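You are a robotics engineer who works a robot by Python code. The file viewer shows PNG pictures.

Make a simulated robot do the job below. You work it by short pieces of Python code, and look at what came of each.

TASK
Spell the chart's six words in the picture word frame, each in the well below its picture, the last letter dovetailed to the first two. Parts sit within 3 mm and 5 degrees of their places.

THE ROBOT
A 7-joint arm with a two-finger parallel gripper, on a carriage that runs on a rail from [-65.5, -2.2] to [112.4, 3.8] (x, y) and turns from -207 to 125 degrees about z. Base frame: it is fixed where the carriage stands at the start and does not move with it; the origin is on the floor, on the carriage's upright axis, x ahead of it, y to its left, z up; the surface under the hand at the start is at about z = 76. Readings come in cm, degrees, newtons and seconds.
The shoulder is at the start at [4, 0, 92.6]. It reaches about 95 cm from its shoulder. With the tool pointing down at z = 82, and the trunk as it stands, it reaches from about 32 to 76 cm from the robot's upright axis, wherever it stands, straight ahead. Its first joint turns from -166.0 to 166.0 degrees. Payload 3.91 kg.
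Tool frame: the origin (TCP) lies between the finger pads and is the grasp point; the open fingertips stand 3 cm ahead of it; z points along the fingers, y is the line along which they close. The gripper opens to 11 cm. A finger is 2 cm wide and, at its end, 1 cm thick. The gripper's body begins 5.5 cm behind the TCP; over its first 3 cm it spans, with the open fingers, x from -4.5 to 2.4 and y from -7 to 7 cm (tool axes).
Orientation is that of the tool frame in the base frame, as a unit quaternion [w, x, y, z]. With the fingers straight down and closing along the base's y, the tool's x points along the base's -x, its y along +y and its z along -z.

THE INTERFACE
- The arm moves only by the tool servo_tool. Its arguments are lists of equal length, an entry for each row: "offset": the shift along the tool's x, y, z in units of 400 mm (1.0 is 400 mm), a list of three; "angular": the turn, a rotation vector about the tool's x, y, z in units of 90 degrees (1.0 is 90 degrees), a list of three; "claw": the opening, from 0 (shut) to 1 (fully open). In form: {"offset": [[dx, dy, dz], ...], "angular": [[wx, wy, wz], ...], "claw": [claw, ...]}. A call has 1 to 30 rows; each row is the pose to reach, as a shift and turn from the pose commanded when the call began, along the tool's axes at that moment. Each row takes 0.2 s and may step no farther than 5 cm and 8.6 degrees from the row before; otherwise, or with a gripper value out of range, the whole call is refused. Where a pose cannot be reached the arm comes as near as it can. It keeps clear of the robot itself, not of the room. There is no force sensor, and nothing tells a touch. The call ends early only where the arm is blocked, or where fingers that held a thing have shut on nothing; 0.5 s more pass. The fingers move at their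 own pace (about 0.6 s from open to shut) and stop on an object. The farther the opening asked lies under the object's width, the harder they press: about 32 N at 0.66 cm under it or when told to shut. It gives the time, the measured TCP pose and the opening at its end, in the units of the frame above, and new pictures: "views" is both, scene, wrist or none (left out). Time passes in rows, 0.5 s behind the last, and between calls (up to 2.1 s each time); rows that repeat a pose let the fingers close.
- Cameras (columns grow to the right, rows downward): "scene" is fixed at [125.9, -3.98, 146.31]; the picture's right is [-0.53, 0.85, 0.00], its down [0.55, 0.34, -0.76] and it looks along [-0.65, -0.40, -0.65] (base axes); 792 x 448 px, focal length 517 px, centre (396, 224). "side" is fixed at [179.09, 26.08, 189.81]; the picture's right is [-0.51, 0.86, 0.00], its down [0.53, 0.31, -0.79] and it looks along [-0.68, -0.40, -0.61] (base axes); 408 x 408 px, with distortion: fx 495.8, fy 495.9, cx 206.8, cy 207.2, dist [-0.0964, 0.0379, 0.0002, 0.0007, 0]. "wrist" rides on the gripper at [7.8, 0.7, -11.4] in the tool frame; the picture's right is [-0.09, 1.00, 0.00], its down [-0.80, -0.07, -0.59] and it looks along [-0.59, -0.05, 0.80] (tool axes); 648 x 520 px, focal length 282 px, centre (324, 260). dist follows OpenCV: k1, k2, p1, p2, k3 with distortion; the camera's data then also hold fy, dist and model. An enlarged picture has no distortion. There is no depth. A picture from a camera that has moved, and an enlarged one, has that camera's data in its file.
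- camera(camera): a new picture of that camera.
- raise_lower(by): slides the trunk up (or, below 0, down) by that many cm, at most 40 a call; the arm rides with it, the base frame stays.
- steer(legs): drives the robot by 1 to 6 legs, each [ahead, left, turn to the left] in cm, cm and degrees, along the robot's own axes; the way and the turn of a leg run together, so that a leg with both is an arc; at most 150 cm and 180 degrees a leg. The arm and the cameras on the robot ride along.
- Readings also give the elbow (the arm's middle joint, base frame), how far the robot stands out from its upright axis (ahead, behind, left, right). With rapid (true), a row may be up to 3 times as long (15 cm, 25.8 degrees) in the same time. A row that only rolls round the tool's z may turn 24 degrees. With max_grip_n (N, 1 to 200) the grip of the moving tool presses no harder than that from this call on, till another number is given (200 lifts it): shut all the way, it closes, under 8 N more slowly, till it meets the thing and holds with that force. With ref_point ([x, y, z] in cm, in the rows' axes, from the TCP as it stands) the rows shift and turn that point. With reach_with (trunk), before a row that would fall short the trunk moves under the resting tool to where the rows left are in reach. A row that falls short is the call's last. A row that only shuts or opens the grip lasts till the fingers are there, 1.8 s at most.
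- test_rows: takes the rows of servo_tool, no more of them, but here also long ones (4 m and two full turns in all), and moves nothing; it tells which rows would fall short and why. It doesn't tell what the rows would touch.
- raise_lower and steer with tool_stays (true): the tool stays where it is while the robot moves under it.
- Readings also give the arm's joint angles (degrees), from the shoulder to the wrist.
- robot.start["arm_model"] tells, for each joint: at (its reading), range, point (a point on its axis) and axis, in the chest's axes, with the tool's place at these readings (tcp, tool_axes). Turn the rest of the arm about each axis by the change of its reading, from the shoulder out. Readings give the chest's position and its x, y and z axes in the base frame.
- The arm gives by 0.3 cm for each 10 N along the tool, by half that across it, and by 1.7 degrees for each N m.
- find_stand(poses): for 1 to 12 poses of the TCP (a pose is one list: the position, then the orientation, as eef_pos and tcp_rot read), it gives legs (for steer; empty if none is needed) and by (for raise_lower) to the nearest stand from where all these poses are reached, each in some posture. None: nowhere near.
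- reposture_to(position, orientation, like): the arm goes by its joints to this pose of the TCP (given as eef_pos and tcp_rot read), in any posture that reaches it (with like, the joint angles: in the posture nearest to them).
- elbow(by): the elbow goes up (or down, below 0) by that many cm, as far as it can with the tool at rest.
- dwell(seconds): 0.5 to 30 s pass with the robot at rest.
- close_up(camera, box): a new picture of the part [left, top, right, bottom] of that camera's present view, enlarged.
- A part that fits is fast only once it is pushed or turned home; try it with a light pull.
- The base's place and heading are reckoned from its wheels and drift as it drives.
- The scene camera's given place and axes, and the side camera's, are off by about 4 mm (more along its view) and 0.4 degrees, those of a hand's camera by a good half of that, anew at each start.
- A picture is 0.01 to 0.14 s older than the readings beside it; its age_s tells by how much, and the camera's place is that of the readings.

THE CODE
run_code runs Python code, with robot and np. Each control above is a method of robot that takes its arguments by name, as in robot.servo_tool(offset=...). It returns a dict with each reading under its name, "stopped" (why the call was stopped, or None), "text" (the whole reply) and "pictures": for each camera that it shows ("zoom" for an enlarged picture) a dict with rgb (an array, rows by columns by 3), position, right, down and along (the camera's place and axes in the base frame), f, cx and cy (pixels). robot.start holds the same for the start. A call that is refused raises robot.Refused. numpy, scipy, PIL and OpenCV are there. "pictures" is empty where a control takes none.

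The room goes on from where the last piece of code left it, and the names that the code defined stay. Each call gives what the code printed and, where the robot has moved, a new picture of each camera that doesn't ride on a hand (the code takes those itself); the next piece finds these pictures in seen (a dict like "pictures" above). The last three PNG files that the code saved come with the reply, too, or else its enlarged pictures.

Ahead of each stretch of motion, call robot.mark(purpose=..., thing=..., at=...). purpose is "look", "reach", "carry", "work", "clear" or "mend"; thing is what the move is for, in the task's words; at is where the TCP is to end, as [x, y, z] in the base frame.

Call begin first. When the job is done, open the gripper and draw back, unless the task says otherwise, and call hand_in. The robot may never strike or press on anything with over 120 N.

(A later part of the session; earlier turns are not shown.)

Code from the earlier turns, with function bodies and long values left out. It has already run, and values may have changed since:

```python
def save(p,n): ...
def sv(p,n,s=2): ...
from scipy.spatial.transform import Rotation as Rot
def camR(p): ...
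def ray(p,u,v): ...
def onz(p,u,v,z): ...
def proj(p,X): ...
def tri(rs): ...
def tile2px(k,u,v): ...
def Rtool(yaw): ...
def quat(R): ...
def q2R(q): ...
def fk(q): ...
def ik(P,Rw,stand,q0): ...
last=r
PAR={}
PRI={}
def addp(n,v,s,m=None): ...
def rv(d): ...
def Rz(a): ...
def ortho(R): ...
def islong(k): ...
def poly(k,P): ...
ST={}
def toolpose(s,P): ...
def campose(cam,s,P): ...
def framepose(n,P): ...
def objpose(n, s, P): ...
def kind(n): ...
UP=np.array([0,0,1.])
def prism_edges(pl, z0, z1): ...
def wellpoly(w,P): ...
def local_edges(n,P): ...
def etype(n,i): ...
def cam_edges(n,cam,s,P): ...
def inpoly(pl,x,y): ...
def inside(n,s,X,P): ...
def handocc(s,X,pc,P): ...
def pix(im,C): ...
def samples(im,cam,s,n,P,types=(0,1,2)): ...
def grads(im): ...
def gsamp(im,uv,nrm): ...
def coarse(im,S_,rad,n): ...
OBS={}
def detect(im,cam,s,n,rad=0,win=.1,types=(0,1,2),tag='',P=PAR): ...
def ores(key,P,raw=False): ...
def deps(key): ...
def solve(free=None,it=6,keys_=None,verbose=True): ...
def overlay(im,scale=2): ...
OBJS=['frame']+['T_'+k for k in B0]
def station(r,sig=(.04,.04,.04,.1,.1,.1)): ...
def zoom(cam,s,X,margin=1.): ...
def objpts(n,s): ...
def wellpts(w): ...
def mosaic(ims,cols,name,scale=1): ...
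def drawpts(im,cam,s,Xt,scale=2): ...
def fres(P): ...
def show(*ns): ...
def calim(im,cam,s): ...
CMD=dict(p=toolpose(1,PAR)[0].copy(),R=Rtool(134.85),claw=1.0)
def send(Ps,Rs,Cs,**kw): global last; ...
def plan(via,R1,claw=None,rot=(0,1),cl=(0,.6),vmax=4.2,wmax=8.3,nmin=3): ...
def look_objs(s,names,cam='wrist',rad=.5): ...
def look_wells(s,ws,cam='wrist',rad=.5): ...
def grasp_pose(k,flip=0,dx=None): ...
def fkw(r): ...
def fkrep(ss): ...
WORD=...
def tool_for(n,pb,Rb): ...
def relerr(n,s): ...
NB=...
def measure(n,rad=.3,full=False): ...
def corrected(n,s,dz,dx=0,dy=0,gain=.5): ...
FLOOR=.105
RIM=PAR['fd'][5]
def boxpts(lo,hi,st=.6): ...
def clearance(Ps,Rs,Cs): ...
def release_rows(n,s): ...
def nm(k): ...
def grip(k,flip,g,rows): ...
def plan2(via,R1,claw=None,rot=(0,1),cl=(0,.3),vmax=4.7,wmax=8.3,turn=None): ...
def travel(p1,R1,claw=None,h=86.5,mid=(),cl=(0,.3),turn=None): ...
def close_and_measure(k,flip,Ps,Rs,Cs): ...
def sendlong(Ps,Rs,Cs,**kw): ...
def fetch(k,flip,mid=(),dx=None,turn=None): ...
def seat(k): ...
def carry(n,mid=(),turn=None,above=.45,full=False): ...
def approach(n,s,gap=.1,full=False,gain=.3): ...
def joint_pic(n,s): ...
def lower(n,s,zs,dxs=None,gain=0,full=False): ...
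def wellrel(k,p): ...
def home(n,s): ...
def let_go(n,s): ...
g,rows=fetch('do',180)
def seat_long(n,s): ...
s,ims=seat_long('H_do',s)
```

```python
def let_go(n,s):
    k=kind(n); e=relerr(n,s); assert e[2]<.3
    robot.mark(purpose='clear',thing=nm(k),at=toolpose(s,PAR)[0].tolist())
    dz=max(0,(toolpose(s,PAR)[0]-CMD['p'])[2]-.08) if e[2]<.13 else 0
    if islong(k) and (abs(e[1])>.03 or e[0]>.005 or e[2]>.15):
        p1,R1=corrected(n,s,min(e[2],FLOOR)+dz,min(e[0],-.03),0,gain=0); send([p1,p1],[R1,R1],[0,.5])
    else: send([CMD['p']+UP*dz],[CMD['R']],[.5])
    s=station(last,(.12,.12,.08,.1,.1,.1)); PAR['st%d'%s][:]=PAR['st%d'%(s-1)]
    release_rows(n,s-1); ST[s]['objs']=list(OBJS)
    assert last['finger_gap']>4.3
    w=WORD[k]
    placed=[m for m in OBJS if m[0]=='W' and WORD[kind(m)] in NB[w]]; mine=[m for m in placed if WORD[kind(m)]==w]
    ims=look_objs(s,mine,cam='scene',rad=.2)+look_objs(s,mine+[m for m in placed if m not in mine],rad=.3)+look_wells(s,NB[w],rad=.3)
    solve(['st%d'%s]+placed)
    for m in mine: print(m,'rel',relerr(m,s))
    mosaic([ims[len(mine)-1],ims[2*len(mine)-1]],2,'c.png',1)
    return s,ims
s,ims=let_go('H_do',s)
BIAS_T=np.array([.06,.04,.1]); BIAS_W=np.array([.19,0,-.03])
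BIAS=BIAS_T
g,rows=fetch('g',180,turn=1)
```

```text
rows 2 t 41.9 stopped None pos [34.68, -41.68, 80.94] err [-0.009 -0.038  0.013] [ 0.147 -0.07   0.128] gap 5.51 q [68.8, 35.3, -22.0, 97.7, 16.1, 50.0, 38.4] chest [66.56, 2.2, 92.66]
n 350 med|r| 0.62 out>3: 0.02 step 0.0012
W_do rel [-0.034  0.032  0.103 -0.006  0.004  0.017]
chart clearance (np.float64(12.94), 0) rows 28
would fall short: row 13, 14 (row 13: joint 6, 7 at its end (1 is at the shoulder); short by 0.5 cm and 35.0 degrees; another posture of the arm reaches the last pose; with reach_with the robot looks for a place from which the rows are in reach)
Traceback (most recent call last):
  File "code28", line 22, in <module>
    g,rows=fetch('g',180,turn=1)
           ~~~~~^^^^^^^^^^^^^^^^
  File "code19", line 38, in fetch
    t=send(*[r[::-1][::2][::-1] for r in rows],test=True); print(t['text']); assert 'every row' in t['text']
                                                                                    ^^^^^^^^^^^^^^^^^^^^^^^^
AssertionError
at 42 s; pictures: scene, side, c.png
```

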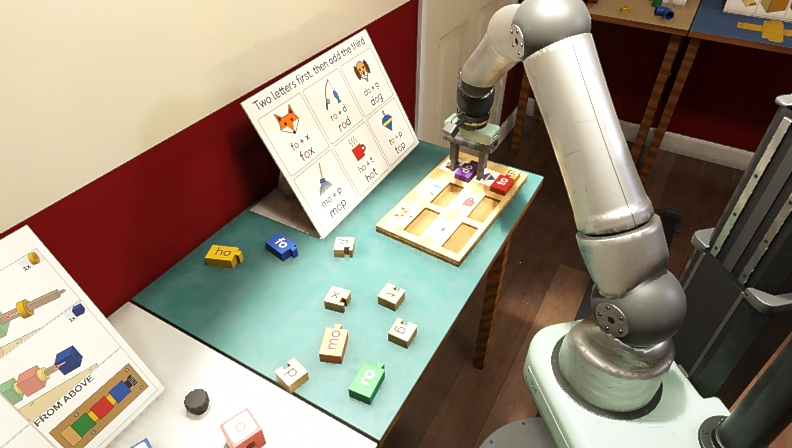

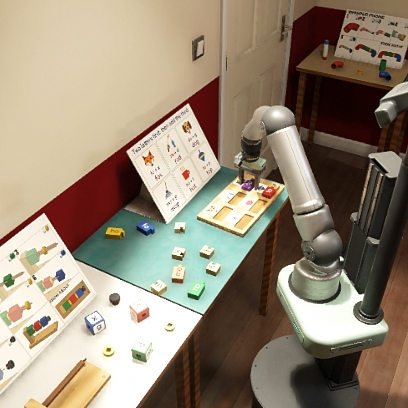

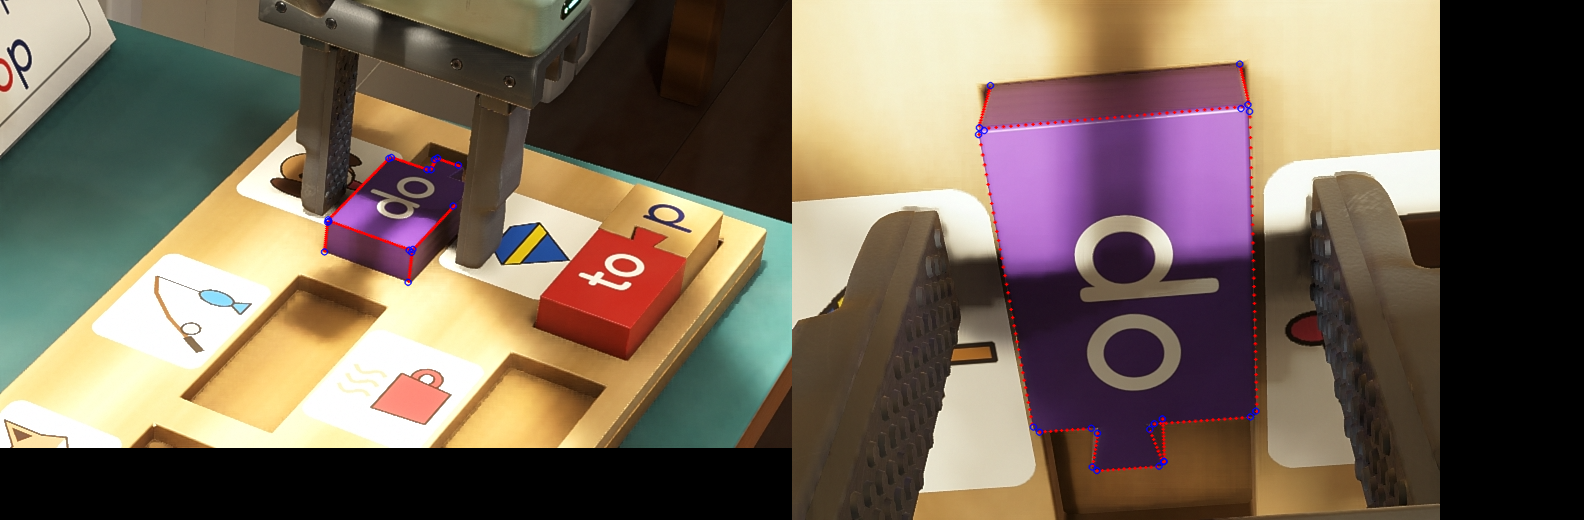

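```python
def send(Ps,Rs,Cs,**kw):
    global last
    off=[(CMD['R'].T@(p-CMD['p'])/40).tolist() for p in Ps]; ang=[]; prev=np.zeros(3)
    for R in Rs:
        w=np.degrees(Rot.from_matrix(CMD['R'].T@R).as_rotvec()); a=np.linalg.norm(w)
        if a>1e-6:
            w2=w-360*w/a
            if np.linalg.norm(w2-prev)<np.linalg.norm(w-prev): w=w2
        prev=w; ang.append((w/90).tolist())
    if kw.pop('test',False): return robot.test_rows(offset=off,angular=ang,claw=[float(c) for c in Cs])
    r=robot.servo_tool(offset=off,angular=ang,claw=[float(c) for c in Cs],**kw); last=r
    CMD.update(p=np.array(Ps[-1],float),R=np.array(Rs[-1]),claw=float(Cs[-1]))
    e=np.degrees(Rot.from_matrix(q2R(r['tcp_rot'])@CMD['R'].T).as_rotvec())
    print('rows',len(Ps),'t',r['t'],'stopped',r['stopped'],'pos',r['eef_pos'],'err',np.array(r['eef_pos'])-CMD['p'],e,'gap',r['finger_gap'],'q',r['joint angles'],'chest',r['chest position'])
    if r['stopped']: print(r['text']); raise RuntimeError('stopped')
    return r
g,rows=fetch('g',180,turn=1)
s,n=grip('g',180,g,rows)
```

```text
chart clearance (np.float64(12.94), 0) rows 28
every row is in reach
rows 29 t 48.8 stopped None pos [80.67, -30.87, 79.93] err [0.198 0.235 0.12 ] [ 0.004 -0.115 -0.076] gap 3.5 q [41.4, 10.9, 17.7, 138.5, -6.4, 31.3, -67.4] chest [66.56, 2.2, 92.62]
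n 110 med|r| 0.45 out>3: 0.00 step 0.0014
H_g [ 0.064  0.007  4.069  0.09   0.976 -0.013] +- [0.014 0.009 0.017 0.237 0.283 0.168]
st20 [-0.173 -0.303 -0.044  0.033  0.037  0.037] +- [0.008 0.007 0.02  0.07  0.076 0.039]
vis-cmd [ 0.025 -0.069  0.076]
at 49 s; pictures: scene, side, b.png
```

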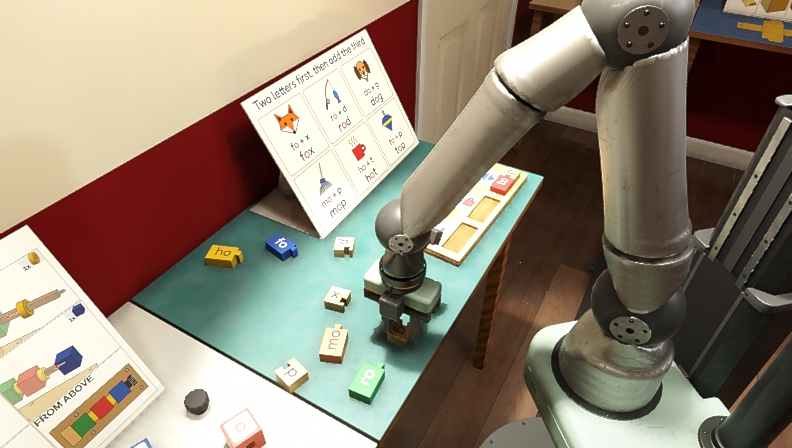

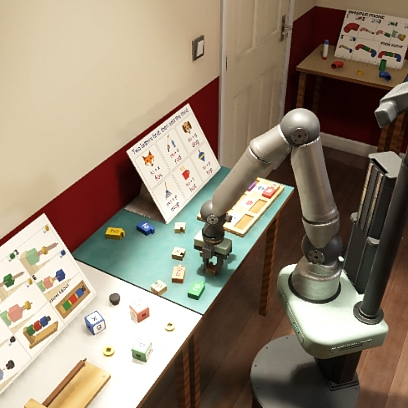

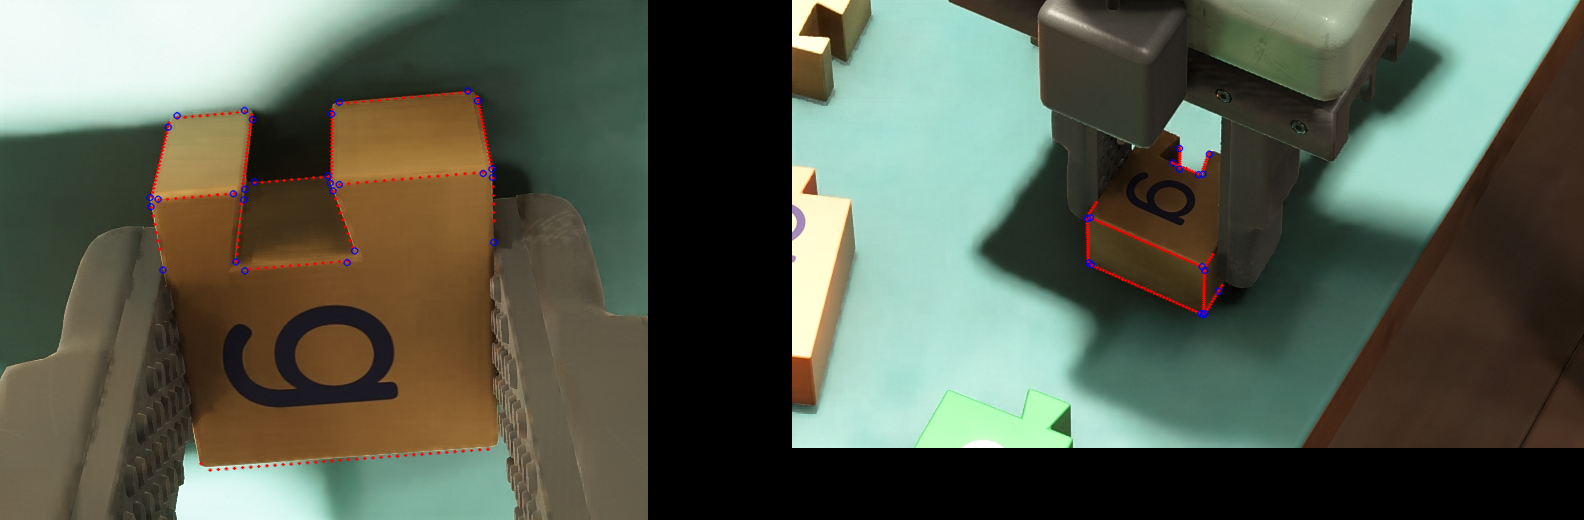

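```python
def redetect(s,win=.08):
    for key in [k for k in OBS if k[1]==s]:
        detect(OBS[key][1],key[0],s,key[2],win=win,tag=key[3],types=(0,) if key[2].startswith('frame') else (0,1,2))
print([k for k in OBS if k[1]==s]); show('T_g','T_t','T_x')
redetect(s,.12); solve(); redetect(s); solve()
show('H_g','st%d'%s,'T_g','T_t','T_x','wc','sc','zt','bd','tail','fd','frame')
mosaic([OBS[k][1] for k in OBS if k[1]==s],2,'b.png',1)
fkrep(range(len(ST)))
```

```text
[('wrist', 20, 'H_g', ''), ('scene', 20, 'H_g', ''), ('wrist', 20, 'T_mo', ''), ('wrist', 20, 'T_x', ''), ('wrist', 20, 'T_t', '')]
T_g [ 80.412 -31.072   3.746] +- [0.028 0.029 0.087]
T_t [ 74.743 -36.813   1.393] +- [0.024 0.025 0.092]
T_x [ 80.235 -44.465 -76.05 ] +- [0.027 0.029 0.103]
n 2830 med|r| 0.40 out>3: 0.01 step 0.0012
n 2830 med|r| 0.40 out>3: 0.01 step 0.0018
H_g [0.109 0.005 4.127 0.104 1.219 0.03 ] +- [0.017 0.012 0.029 0.21  0.252 0.147]
st20 [-0.117 -0.221 -0.022  0.071 -0.009  0.021] +- [0.025 0.026 0.024 0.071 0.077 0.045]
T_g [ 80.433 -30.992   3.807] +- [0.025 0.024 0.081]
T_t [ 74.761 -36.744   1.395] +- [0.021 0.022 0.076]
T_x [ 80.266 -44.403 -75.949] +- [0.025 0.026 0.09 ]
wc [  7.968   0.797 -11.418  -0.015  -0.031   0.115] +- [0.014 0.012 0.028 0.027 0.033 0.041]
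sc [ 0.402 -0.067 -0.565  0.205  0.08  -0.067] +- [0.058 0.058 0.061 0.015 0.016 0.037]
zt [75.731] +- [0.031]
bd [5.182 3.597 3.592 2.15 ] +- [0.004 0.004 0.003 0.004]
tail [0.408 0.617 0.899 0.452 0.658 0.904 0.349] +- [0.004 0.002 0.003 0.002 0.003 0.003 0.002]
fd [ 9.008  3.763 10.798  8.784  0.903  0.832] +- [0.006 0.003 0.007 0.006 0.012 0.006]
frame [ 43.846 -37.437 178.827] +- [0.015 0.015 0.037]
0 read-fk [ 0.192 -0.031 -0.005] vis-fk [ 0.061 -0.105  0.078] [-0.019 -0.093  0.062]
1 read-fk [ 0.058 -0.002 -0.046] vis-fk [0.089 0.039 0.015] [-0.    -0.003  0.024]
2 read-fk [ 0.083  0.07  -0.048] vis-fk [0.111 0.075 0.014] [-0.108  0.013 -0.029]
3 read-fk [ 0.266  0.032 -0.039] vis-fk [ 0.157  0.08  -0.026] [ 0.051  0.012 -0.043]
4 read-fk [ 0.027 -0.04   0.037] vis-fk [ 0.049  0.084 -0.054] [ 0.012  0.183 -0.06 ]
5 read-fk [ 0.102 -0.023  0.013] vis-fk [ 0.057  0.018 -0.046] [-0.007 -0.055  0.059]
6 read-fk [ 0.025  0.053 -0.019] vis-fk [ 0.026  0.021 -0.045] [-0.004  0.029  0.084]
7 read-fk [ 0.096  0.025 -0.098] vis-fk [ 0.066  0.05  -0.049] [ 0.09  -0.086  0.119]
8 read-fk [ 0.111  0.029 -0.098] vis-fk [ 0.088  0.046 -0.078] [ 0.034 -0.125  0.104]
9 read-fk [0.022 0.027 0.072] vis-fk [ 0.053  0.077 -0.023] [ 0.02  -0.019  0.009]
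10 read-fk [0.133 0.103 0.1  ] vis-fk [0.196 0.029 0.005] [0.045 0.194 0.028]
11 read-fk [0.123 0.019 0.003] vis-fk [0.192 0.018 0.055] [0.115 0.121 0.04 ]
12 read-fk [0.138 0.195 0.107] vis-fk [ 0.15   0.103 -0.042] [ 0.126  0.067 -0.04 ]
13 read-fk [ 0.156  0.065 -0.012] vis-fk [ 0.179 -0.     0.037] [-0.012  0.158 -0.122]
14 read-fk [ 0.013  0.081 -0.063] vis-fk [ 0.117  0.109 -0.029] [ 0.008  0.039 -0.154]
15 read-fk [ 0.11   0.041 -0.08 ] vis-fk [ 0.168  0.001 -0.042] [-0.102  0.028  0.032]
16 read-fk [0.12  0.118 0.082] vis-fk [ 0.037  0.103 -0.048] [ 0.13  -0.049 -0.028]
17 read-fk [ 0.124  0.112 -0.028] vis-fk [ 0.175  0.062 -0.056] [-0.002  0.078  0.083]
18 read-fk [ 0.056  0.055 -0.011] vis-fk [ 0.144  0.021 -0.002] [-0.127  0.061  0.061]
19 read-fk [-0.015  0.013  0.055] vis-fk [0.122 0.042 0.059] [-0.157  0.091  0.089]
20 read-fk [0.164 0.189 0.   ] vis-fk [ 0.047 -0.032 -0.022] [ 0.047 -0.159 -0.076]
at 49 s; pictures: b.png
```

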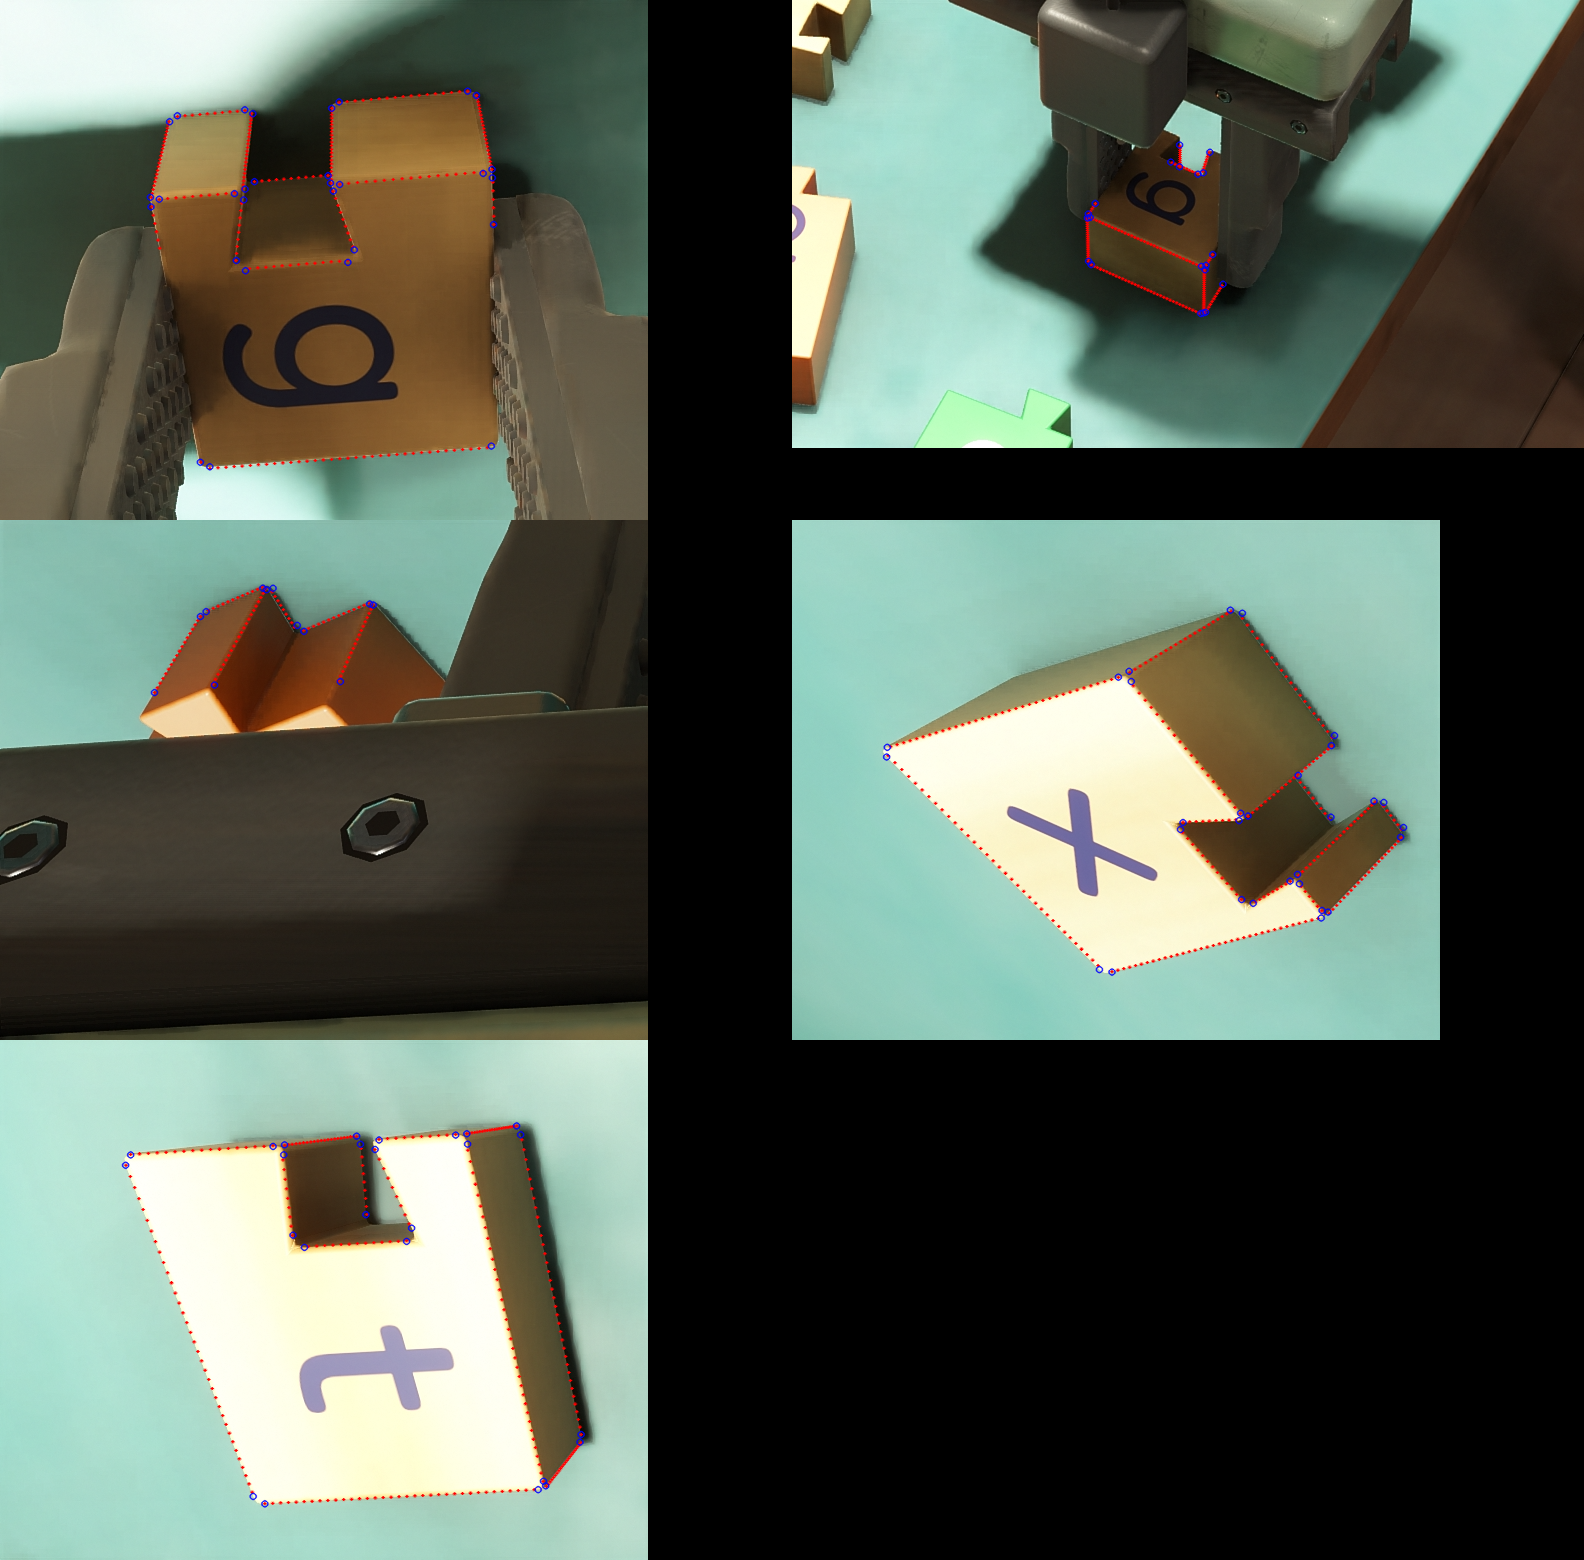

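```python
PRI['H_g'][1][4]=1.5; solve(['H_g','st%d'%s]); show('H_g')
BIAS_T=np.array([.06,.04,.1]); BIAS_W=np.array([.12,.03,-.03])
def fresh_hand(n):
    for key in [k for k in OBS if k[2]==n]: del OBS[key]
    addp(n,PAR[n],[.05,.03,.05,.3,.7,.3])
def carry(n,mid=(),turn=None,above=.35,full=False):
    k=kind(n); pb,Rb=seat(k); pt,Rt=tool_for(n,pb+UP*FLOOR,Rb)
    hov=pt+UP*((RIM-FLOOR if islong(k) else PAR['bd'][3])+above)
    rows=travel(hov-BIAS_W,Rt,mid=mid,turn=turn); cl=clearance(*rows); print('chart clearance',cl,'rows',len(rows[0])); assert cl[0]>1.
    t=send(*[r[::-1][::2][::-1] for r in rows],test=True); print(t['text']); assert 'every row' in t['text']
    robot.mark(purpose='carry',thing=nm(k),at=pt.tolist())
    sendlong(*rows); fresh_hand(n)
    s,ims=measure(n,rad=.45,full=full); mosaic(ims[1:3],2,'b.png',1); return s,ims
def grip(k,flip,g,rows):
    robot.mark(purpose='reach',thing=nm(k),at=g.tolist())
    s,n=close_and_measure(k,flip,*rows); PRI[n][1][4]=1.5; PRI['st%d'%s][1][:3]=.1
    near=[m for m in OBJS if m[0]=='T' and np.linalg.norm(PAR[m][:2]-g[:2])<18]
    ims=look_objs(s,[n],rad=.35)+look_objs(s,[n],cam='scene',rad=.35)+look_objs(s,near,rad=.35)
    solve([n,'st%d'%s],verbose=False); redetect(s,.12); solve([n,'st%d'%s],verbose=False); redetect(s); solve([n,'st%d'%s]); show(n,'st%d'%s); print('vis-cmd',toolpose(s,PAR)[0]-CMD['p'])
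    mosaic(ims[:2],2,'a.png',1); assert 3.3<last['finger_gap']<3.7; return s,n
s,ims=carry('H_g',turn=-1); print(relerr('W_do',s)); joint_pic('H_g',s)
```

```text
n 118 med|r| 0.36 out>3: 0.00 step 0.0006
H_g [0.118 0.004 4.125 0.113 1.46  0.045] +- [0.013 0.008 0.015 0.209 0.269 0.14 ]
chart clearance (np.float64(14.47), 27) rows 28
every row is in reach
rows 28 t 54.7 stopped None pos [30.41, -41.41, 83.41] err [0.152 0.195 0.014] [-0.014  0.258 -0.018] gap 3.5 q [71.7, 36.5, -23.6, 91.0, 15.8, 54.5, 36.0] chest [66.56, 2.2, 92.64]
n 464 med|r| 0.56 out>3: 0.03 step 0.0017
n 468 med|r| 0.52 out>3: 0.01 step 0.0013
rel [-0.069 -0.084  2.656  0.149 -1.786 -0.173] | vis-cmd [0.21  0.119 0.028] | hand [ 0.11   0.004  4.133  0.06  -0.035  0.097] | st [ 0.058 -0.077  0.014 -0.076  0.035 -0.101]
[-0.02   0.032  0.093 -0.005  0.011  0.024]
at 55 s; pictures: scene, side, b.png, a.png
```

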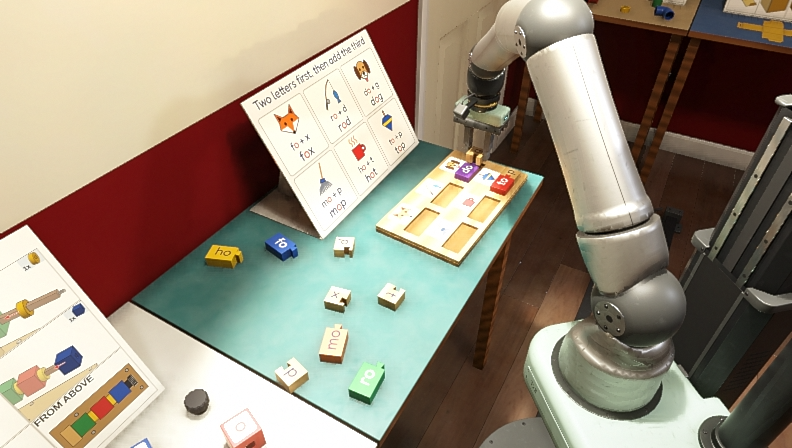

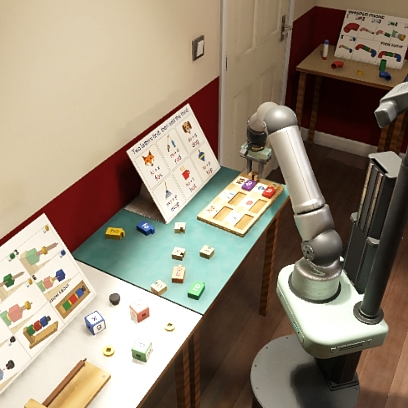

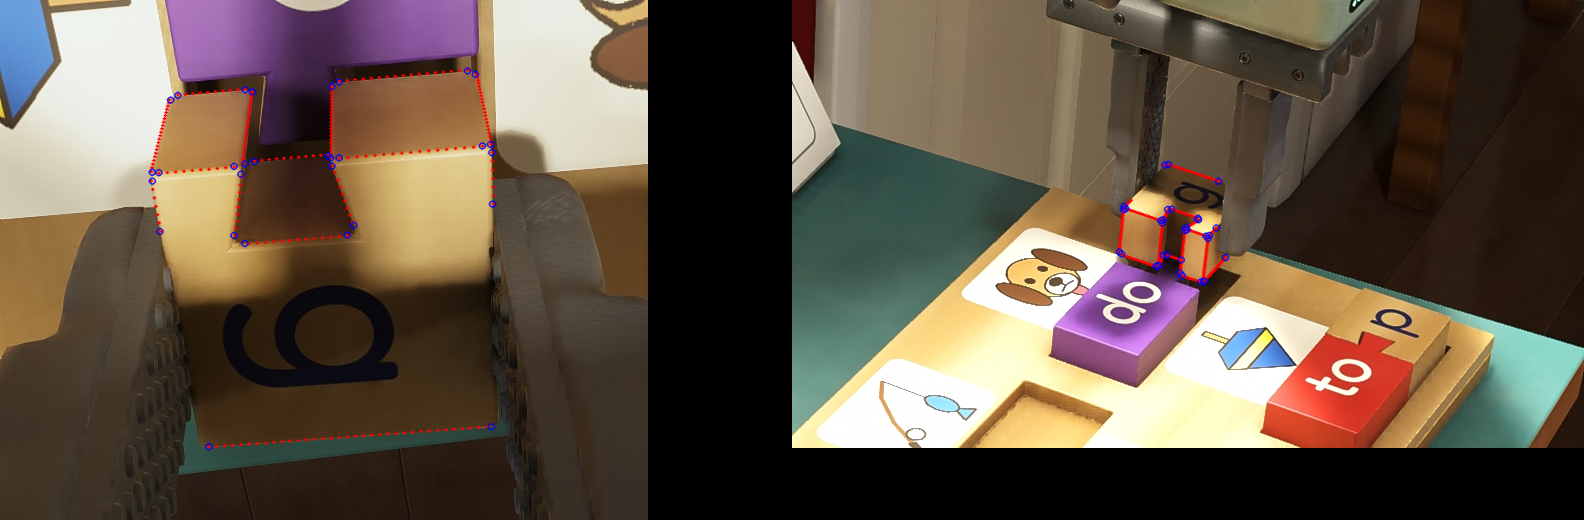

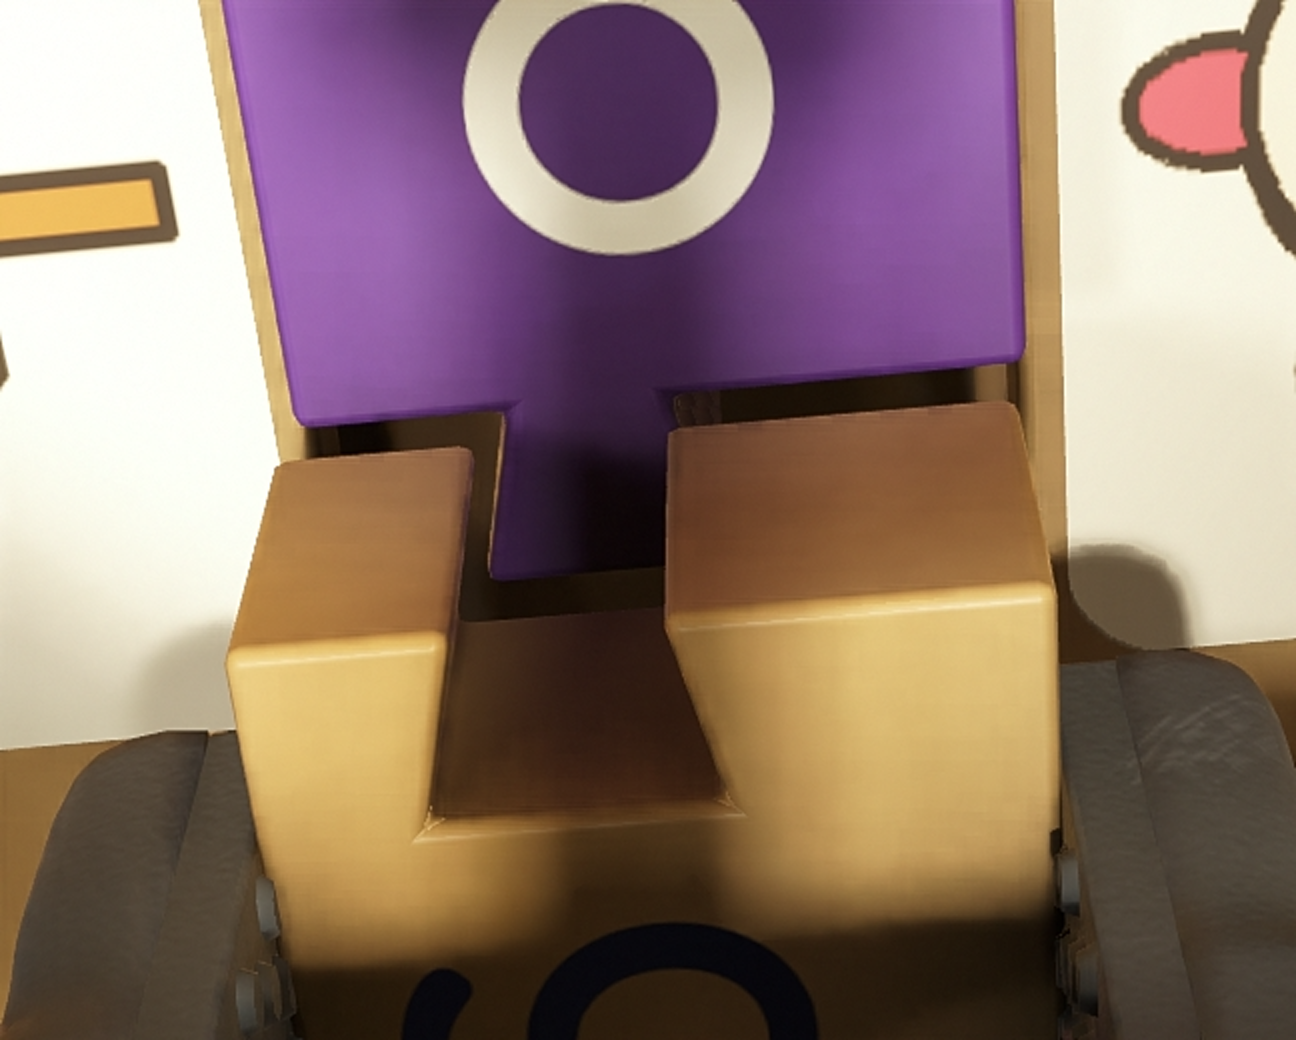

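```python
addp('bev',[.07,.06],[.03,.03])
def cam_edges(n,cam,s,P):
    E=local_edges(n,P); po,Ro=objpose(n,s,P); pc,Rc=campose(cam,s,P)
    c=Ro.T@(pc-po); a,b,n1,n2,cv_=E[:,:3],E[:,3:6],E[:,6:9],E[:,9:12],E[:,12]
    v=c-(a+b)/2; v/=np.linalg.norm(v,axis=1)[:,None]
    f1=(v*n1).sum(1);f2=(v*n2).sum(1)
    m=n1+n2; ax=-m/(1+(n1*n2).sum(1))[:,None]; m/=np.linalg.norm(m,axis=1)[:,None]
    q=np.cross(b-a,v); q/=np.linalg.norm(q,axis=1)[:,None]; q*=np.sign((q*m).sum(1))[:,None]
    sil=(f1*f2<0)
    sh=P['bev'][int(n.startswith('frame'))]*(ax+np.where(sil[:,None],q,m))*cv_[:,None]
    M=Rc.T@Ro
    return (a+sh-c)@M.T,(b+sh-c)@M.T,E,f1,f2
def ores(key,P,raw=False):
    cam,s,n,_=key; O=OBS[key][0]; A,B,E,f1,f2=cam_edges(n,cam,s,P); i=O[:,0].astype(int); l=np.cross(A[i],B[i]); l/=np.linalg.norm(l[:,:2],axis=1)[:,None]
    r=np.stack([l[:,0]*O[:,1]+l[:,1]*O[:,2]+l[:,2],l[:,0]*O[:,3]+l[:,1]*O[:,4]+l[:,2]],1)*O[:,6:7]
    if raw: return r
    sil=(f1*f2<0)[i]; sig=np.where(sil,O[:,5],np.hypot(O[:,5],.035))
    if n[0]=='H' and cam=='wrist': sig=np.where(sil,np.minimum(sig,.014),sig)
    if n.startswith('frame'): sig=np.hypot(sig,.015)
    return (r/sig[:,None]).ravel()
_deps=deps
def deps(key): return _deps(key)|{'bev'}
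PRI['H_g'][0][4]=0; PRI['H_g'][1][4]=.4
for s_ in ST:
    if s_>0: PRI['st%d'%s_][1][:3]=.07
solve(it=8); show('bev','H_g','H_s2','H_do','H_to','wc','zt','bd','tail','fd','frame'); print(relerr('H_g',s),relerr('W_do',s),relerr('W_to',s),relerr('W_s2',s))
for s_ in range(10,15): print(relerr('H_s2',s_))
```

```text
n 2916 med|r| 0.32 out>3: 0.00 step 0.0017
bev [0.052 0.039] +- [0.006 0.013]
H_g [ 0.105  0.007  4.128  0.036 -0.117  0.095] +- [0.015 0.011 0.028 0.174 0.234 0.174]
H_s2 [ 0.021  0.004  4.326 -0.102 -0.496  0.065] +- [0.013 0.009 0.027 0.098 0.125 0.092]
H_do [0.106 0.001 4.18  0.005 0.159 0.12 ] +- [0.014 0.01  0.027 0.144 0.15  0.069]
H_to [-0.074  0.007  4.215 -0.165 -0.18   0.183] +- [0.013 0.009 0.026 0.095 0.1   0.06 ]
wc [  7.971   0.795 -11.428  -0.022  -0.036   0.102] +- [0.015 0.013 0.028 0.029 0.039 0.044]
zt [75.748] +- [0.032]
bd [5.183 3.595 3.59  2.168] +- [0.006 0.005 0.004 0.006]
tail [0.409 0.62  0.9   0.449 0.657 0.904 0.35 ] +- [0.004 0.003 0.003 0.003 0.004 0.004 0.002]
fd [ 9.008  3.758 10.794  8.777  0.909  0.836] +- [0.009 0.008 0.009 0.008 0.015 0.011]
frame [ 43.831 -37.424 178.848] +- [0.016 0.016 0.042]
[-0.051 -0.082  2.646  0.14  -1.862 -0.2  ] [-0.033  0.032  0.095 -0.004  0.002  0.021] [-0.015  0.027  0.096 -0.001  0.019 -0.087] [-0.076  0.035  0.099 -0.008  0.007 -0.233]
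[-0.134 -0.073  2.711 -0.046 -0.162  0.099]
[-0.073 -0.008  2.416 -0.091 -0.122  0.078]
[ 0.025  0.04   1.861 -0.156 -0.092  0.131]
[-0.072  0.038  0.163 -0.085 -0.205 -0.106]
[-0.038  0.044  0.05   0.04  -0.22  -0.014]
at 55 s; pictures: none, as the robot has not moved
```

```python
GAP=.035; FLOOR=.095; RIM=PAR['fd'][5]
s,ims=approach('H_g',s,gap=.12,gain=.85); joint_pic('H_g',s)
```

```text
rows 2 t 55.4 stopped None pos [30.26, -41.57, 83.15] err [0.158 0.123 0.017] [ 0.111 -0.108  0.27 ] gap 3.5 q [73.0, 37.6, -22.8, 89.5, 16.7, 56.4, 34.8] chest [66.56, 2.2, 92.64]
n 580 med|r| 0.41 out>3: 0.01 step 0.0005
n 578 med|r| 0.38 out>3: 0.01 step 0.0005
rel [ 0.024  0.027  2.356 -0.079  0.024  0.255] | vis-cmd [0.154 0.092 0.008] | hand [ 0.104  0.005  4.127  0.023 -0.153  0.117] | st [-0.004 -0.031 -0.01  -0.059  0.051 -0.092]
at 55 s; pictures: scene, side, b.png, a.png
```

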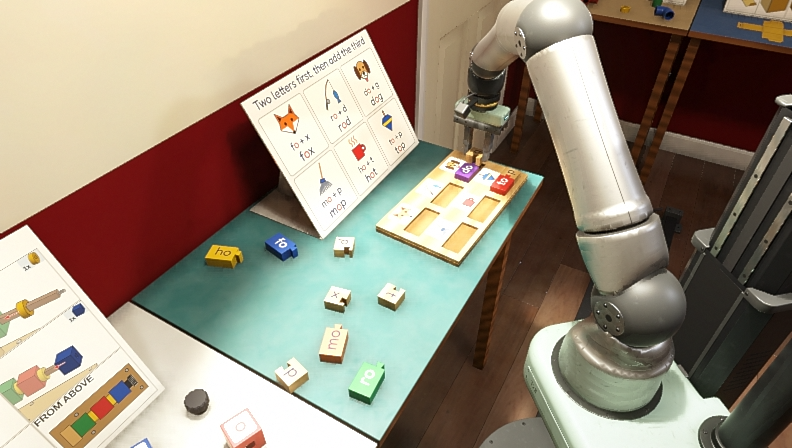

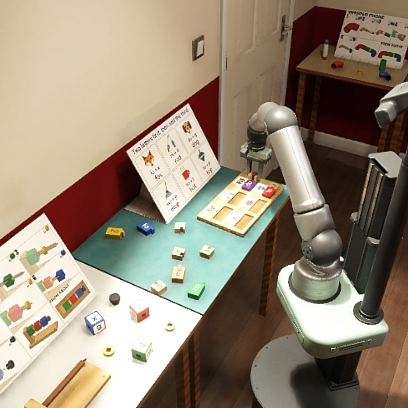

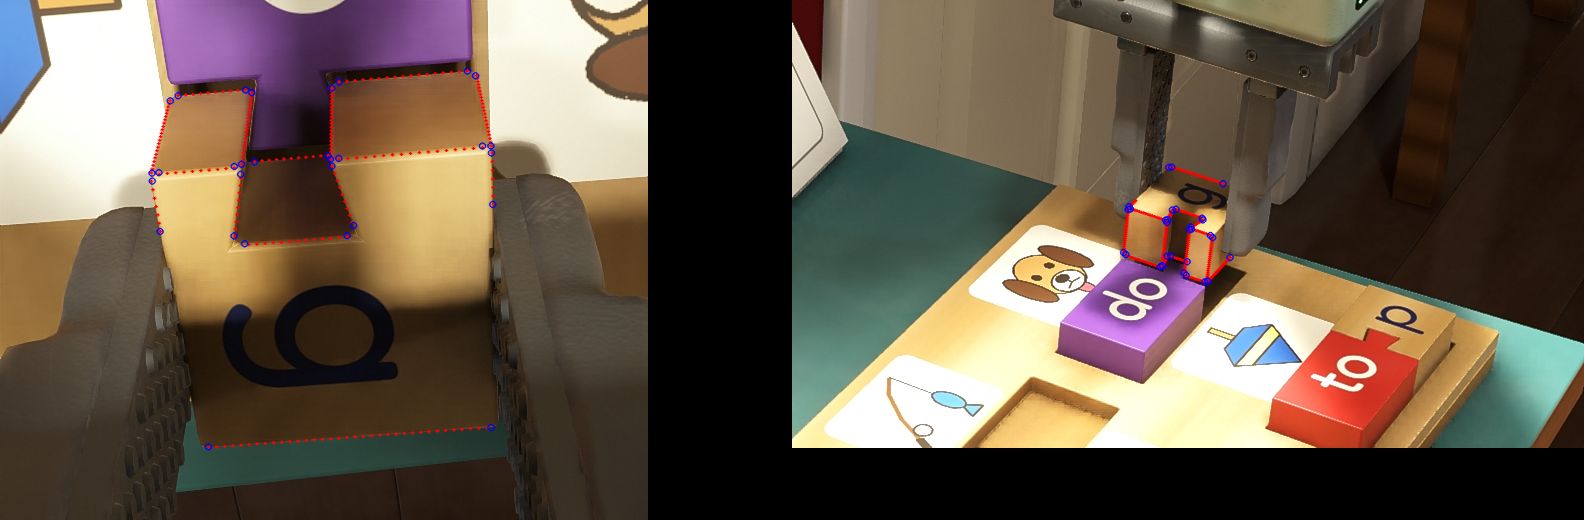

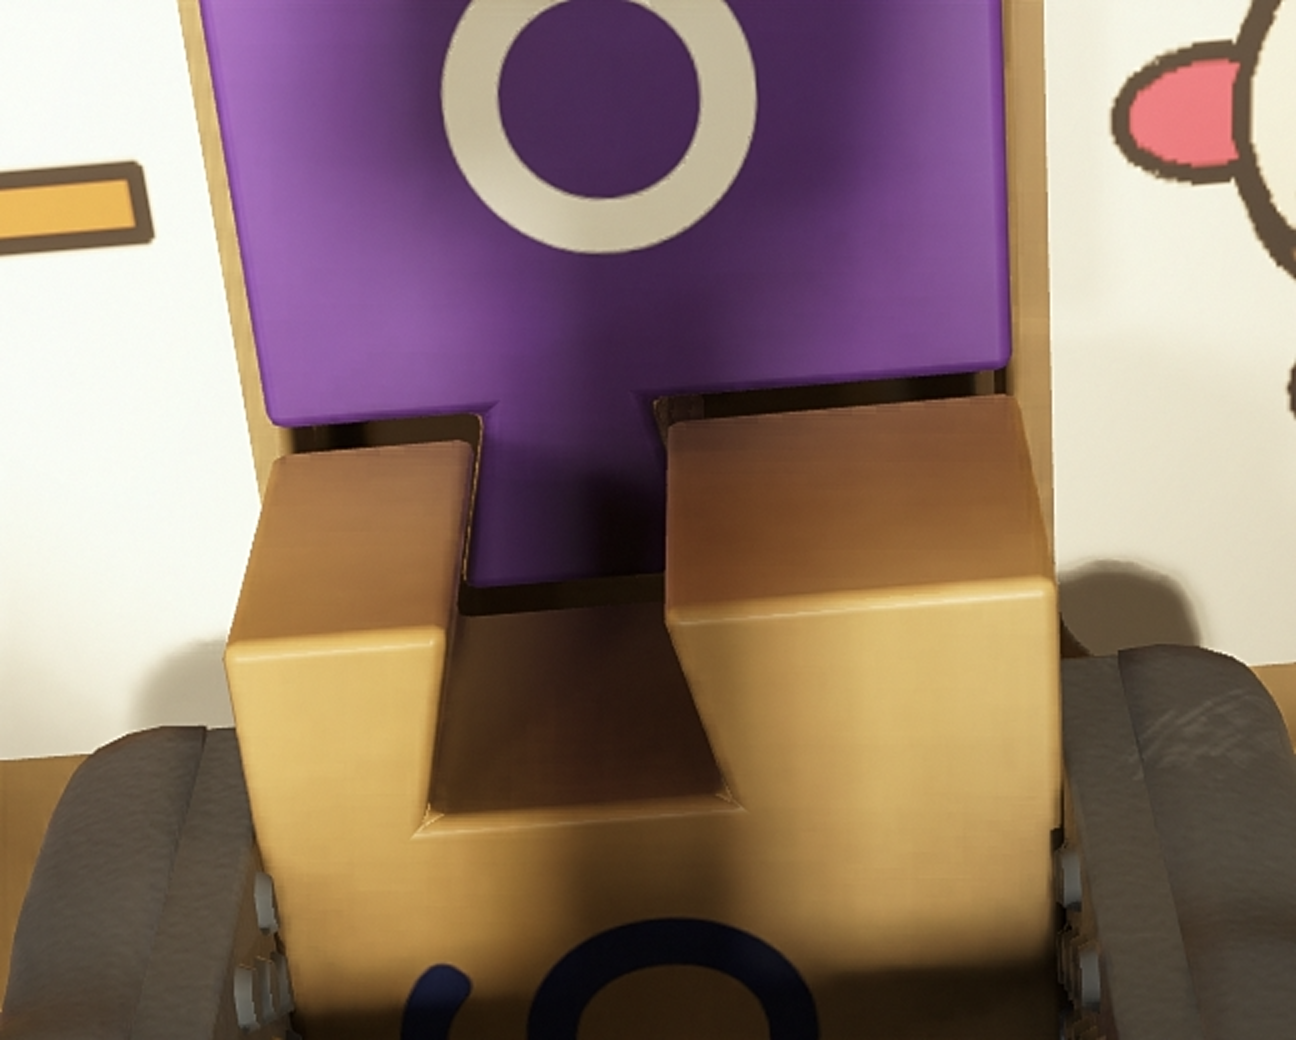

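```python
def engage(n,s,dx=0,dy=-.02):
    k=kind(n); top=FLOOR+PAR['bd'][3]; z0=relerr(n,s)[2]
    robot.mark(purpose='work',thing=nm(k),at=tool_for(n,seat(k)[0]+UP*FLOOR,seat(k)[1])[0].tolist())
    rows=[corrected(n,s,z,dx,dy,gain=0) for z in (min(z0,max(top+.08,(z0+top)/2)),top-.1,top-.45)]
    send([r[0] for r in rows],[r[1] for r in rows],[0]*3)
    s,ims=measure(n); mosaic(ims[1:3],2,'b.png',1); joint_pic(n,s)
    return s,relerr(n,s)[2]<top-.25
def home(n,s):
    k=kind(n); dy=-wellrel(k,seat(k)[0])[1]*.8-.02; z0=relerr(n,s)[2]
    zs=[z for z in (1.4,.95,.6,.2) if z<z0-.15]+[FLOOR-.28]
    rows=[corrected(n,s,z,0,dy,gain=0) for z in zs]
    send([r[0] for r in rows],[r[1] for r in rows],[0]*len(rows))
    s,ims=measure(n); mosaic(ims[1:3],2,'b.png',1); return s,ims
s,ok=engage('H_g',s)
if ok: s,ims=home('H_g',s)
```

```text
rows 3 t 56.5 stopped None pos [30.15, -41.66, 82.72] err [ 0.023 -0.014  0.13 ] [-0.003  0.008  0.27 ] gap 3.5 q [73.1, 38.0, -22.7, 89.8, 16.9, 55.7, 34.5] chest [66.56, 2.21, 92.64]
n 674 med|r| 0.39 out>3: 0.01 step 0.0017
n 674 med|r| 0.38 out>3: 0.01 step 0.0012
rel [ 0.071 -0.001  1.834  0.002 -0.051  0.253] | vis-cmd [0.091 0.078 0.031] | hand [ 0.103  0.005  4.129  0.032 -0.182  0.128] | st [ 0.068  0.093 -0.099 -0.035 -0.015 -0.083]
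rows 5 t 57.7 stopped None pos [30.27, -41.51, 80.8] err [0.072 0.09  0.229] [0.112 0.007 0.27 ] gap 3.5 q [73.2, 39.3, -22.3, 90.5, 17.5, 53.6, 34.2] chest [66.59, 2.24, 92.66]
n 750 med|r| 0.40 out>3: 0.01 step 0.0010
n 754 med|r| 0.37 out>3: 0.01 step 0.0018
rel [-0.039  0.022  0.072 -0.088 -0.155  0.404] | vis-cmd [0.131 0.    0.284] | hand [ 0.104  0.004  4.126  0.027 -0.193  0.131] | st [ 0.059 -0.09   0.055 -0.053  0.076  0.07 ]
at 58 s; pictures: scene, side, a.png, b.png
```

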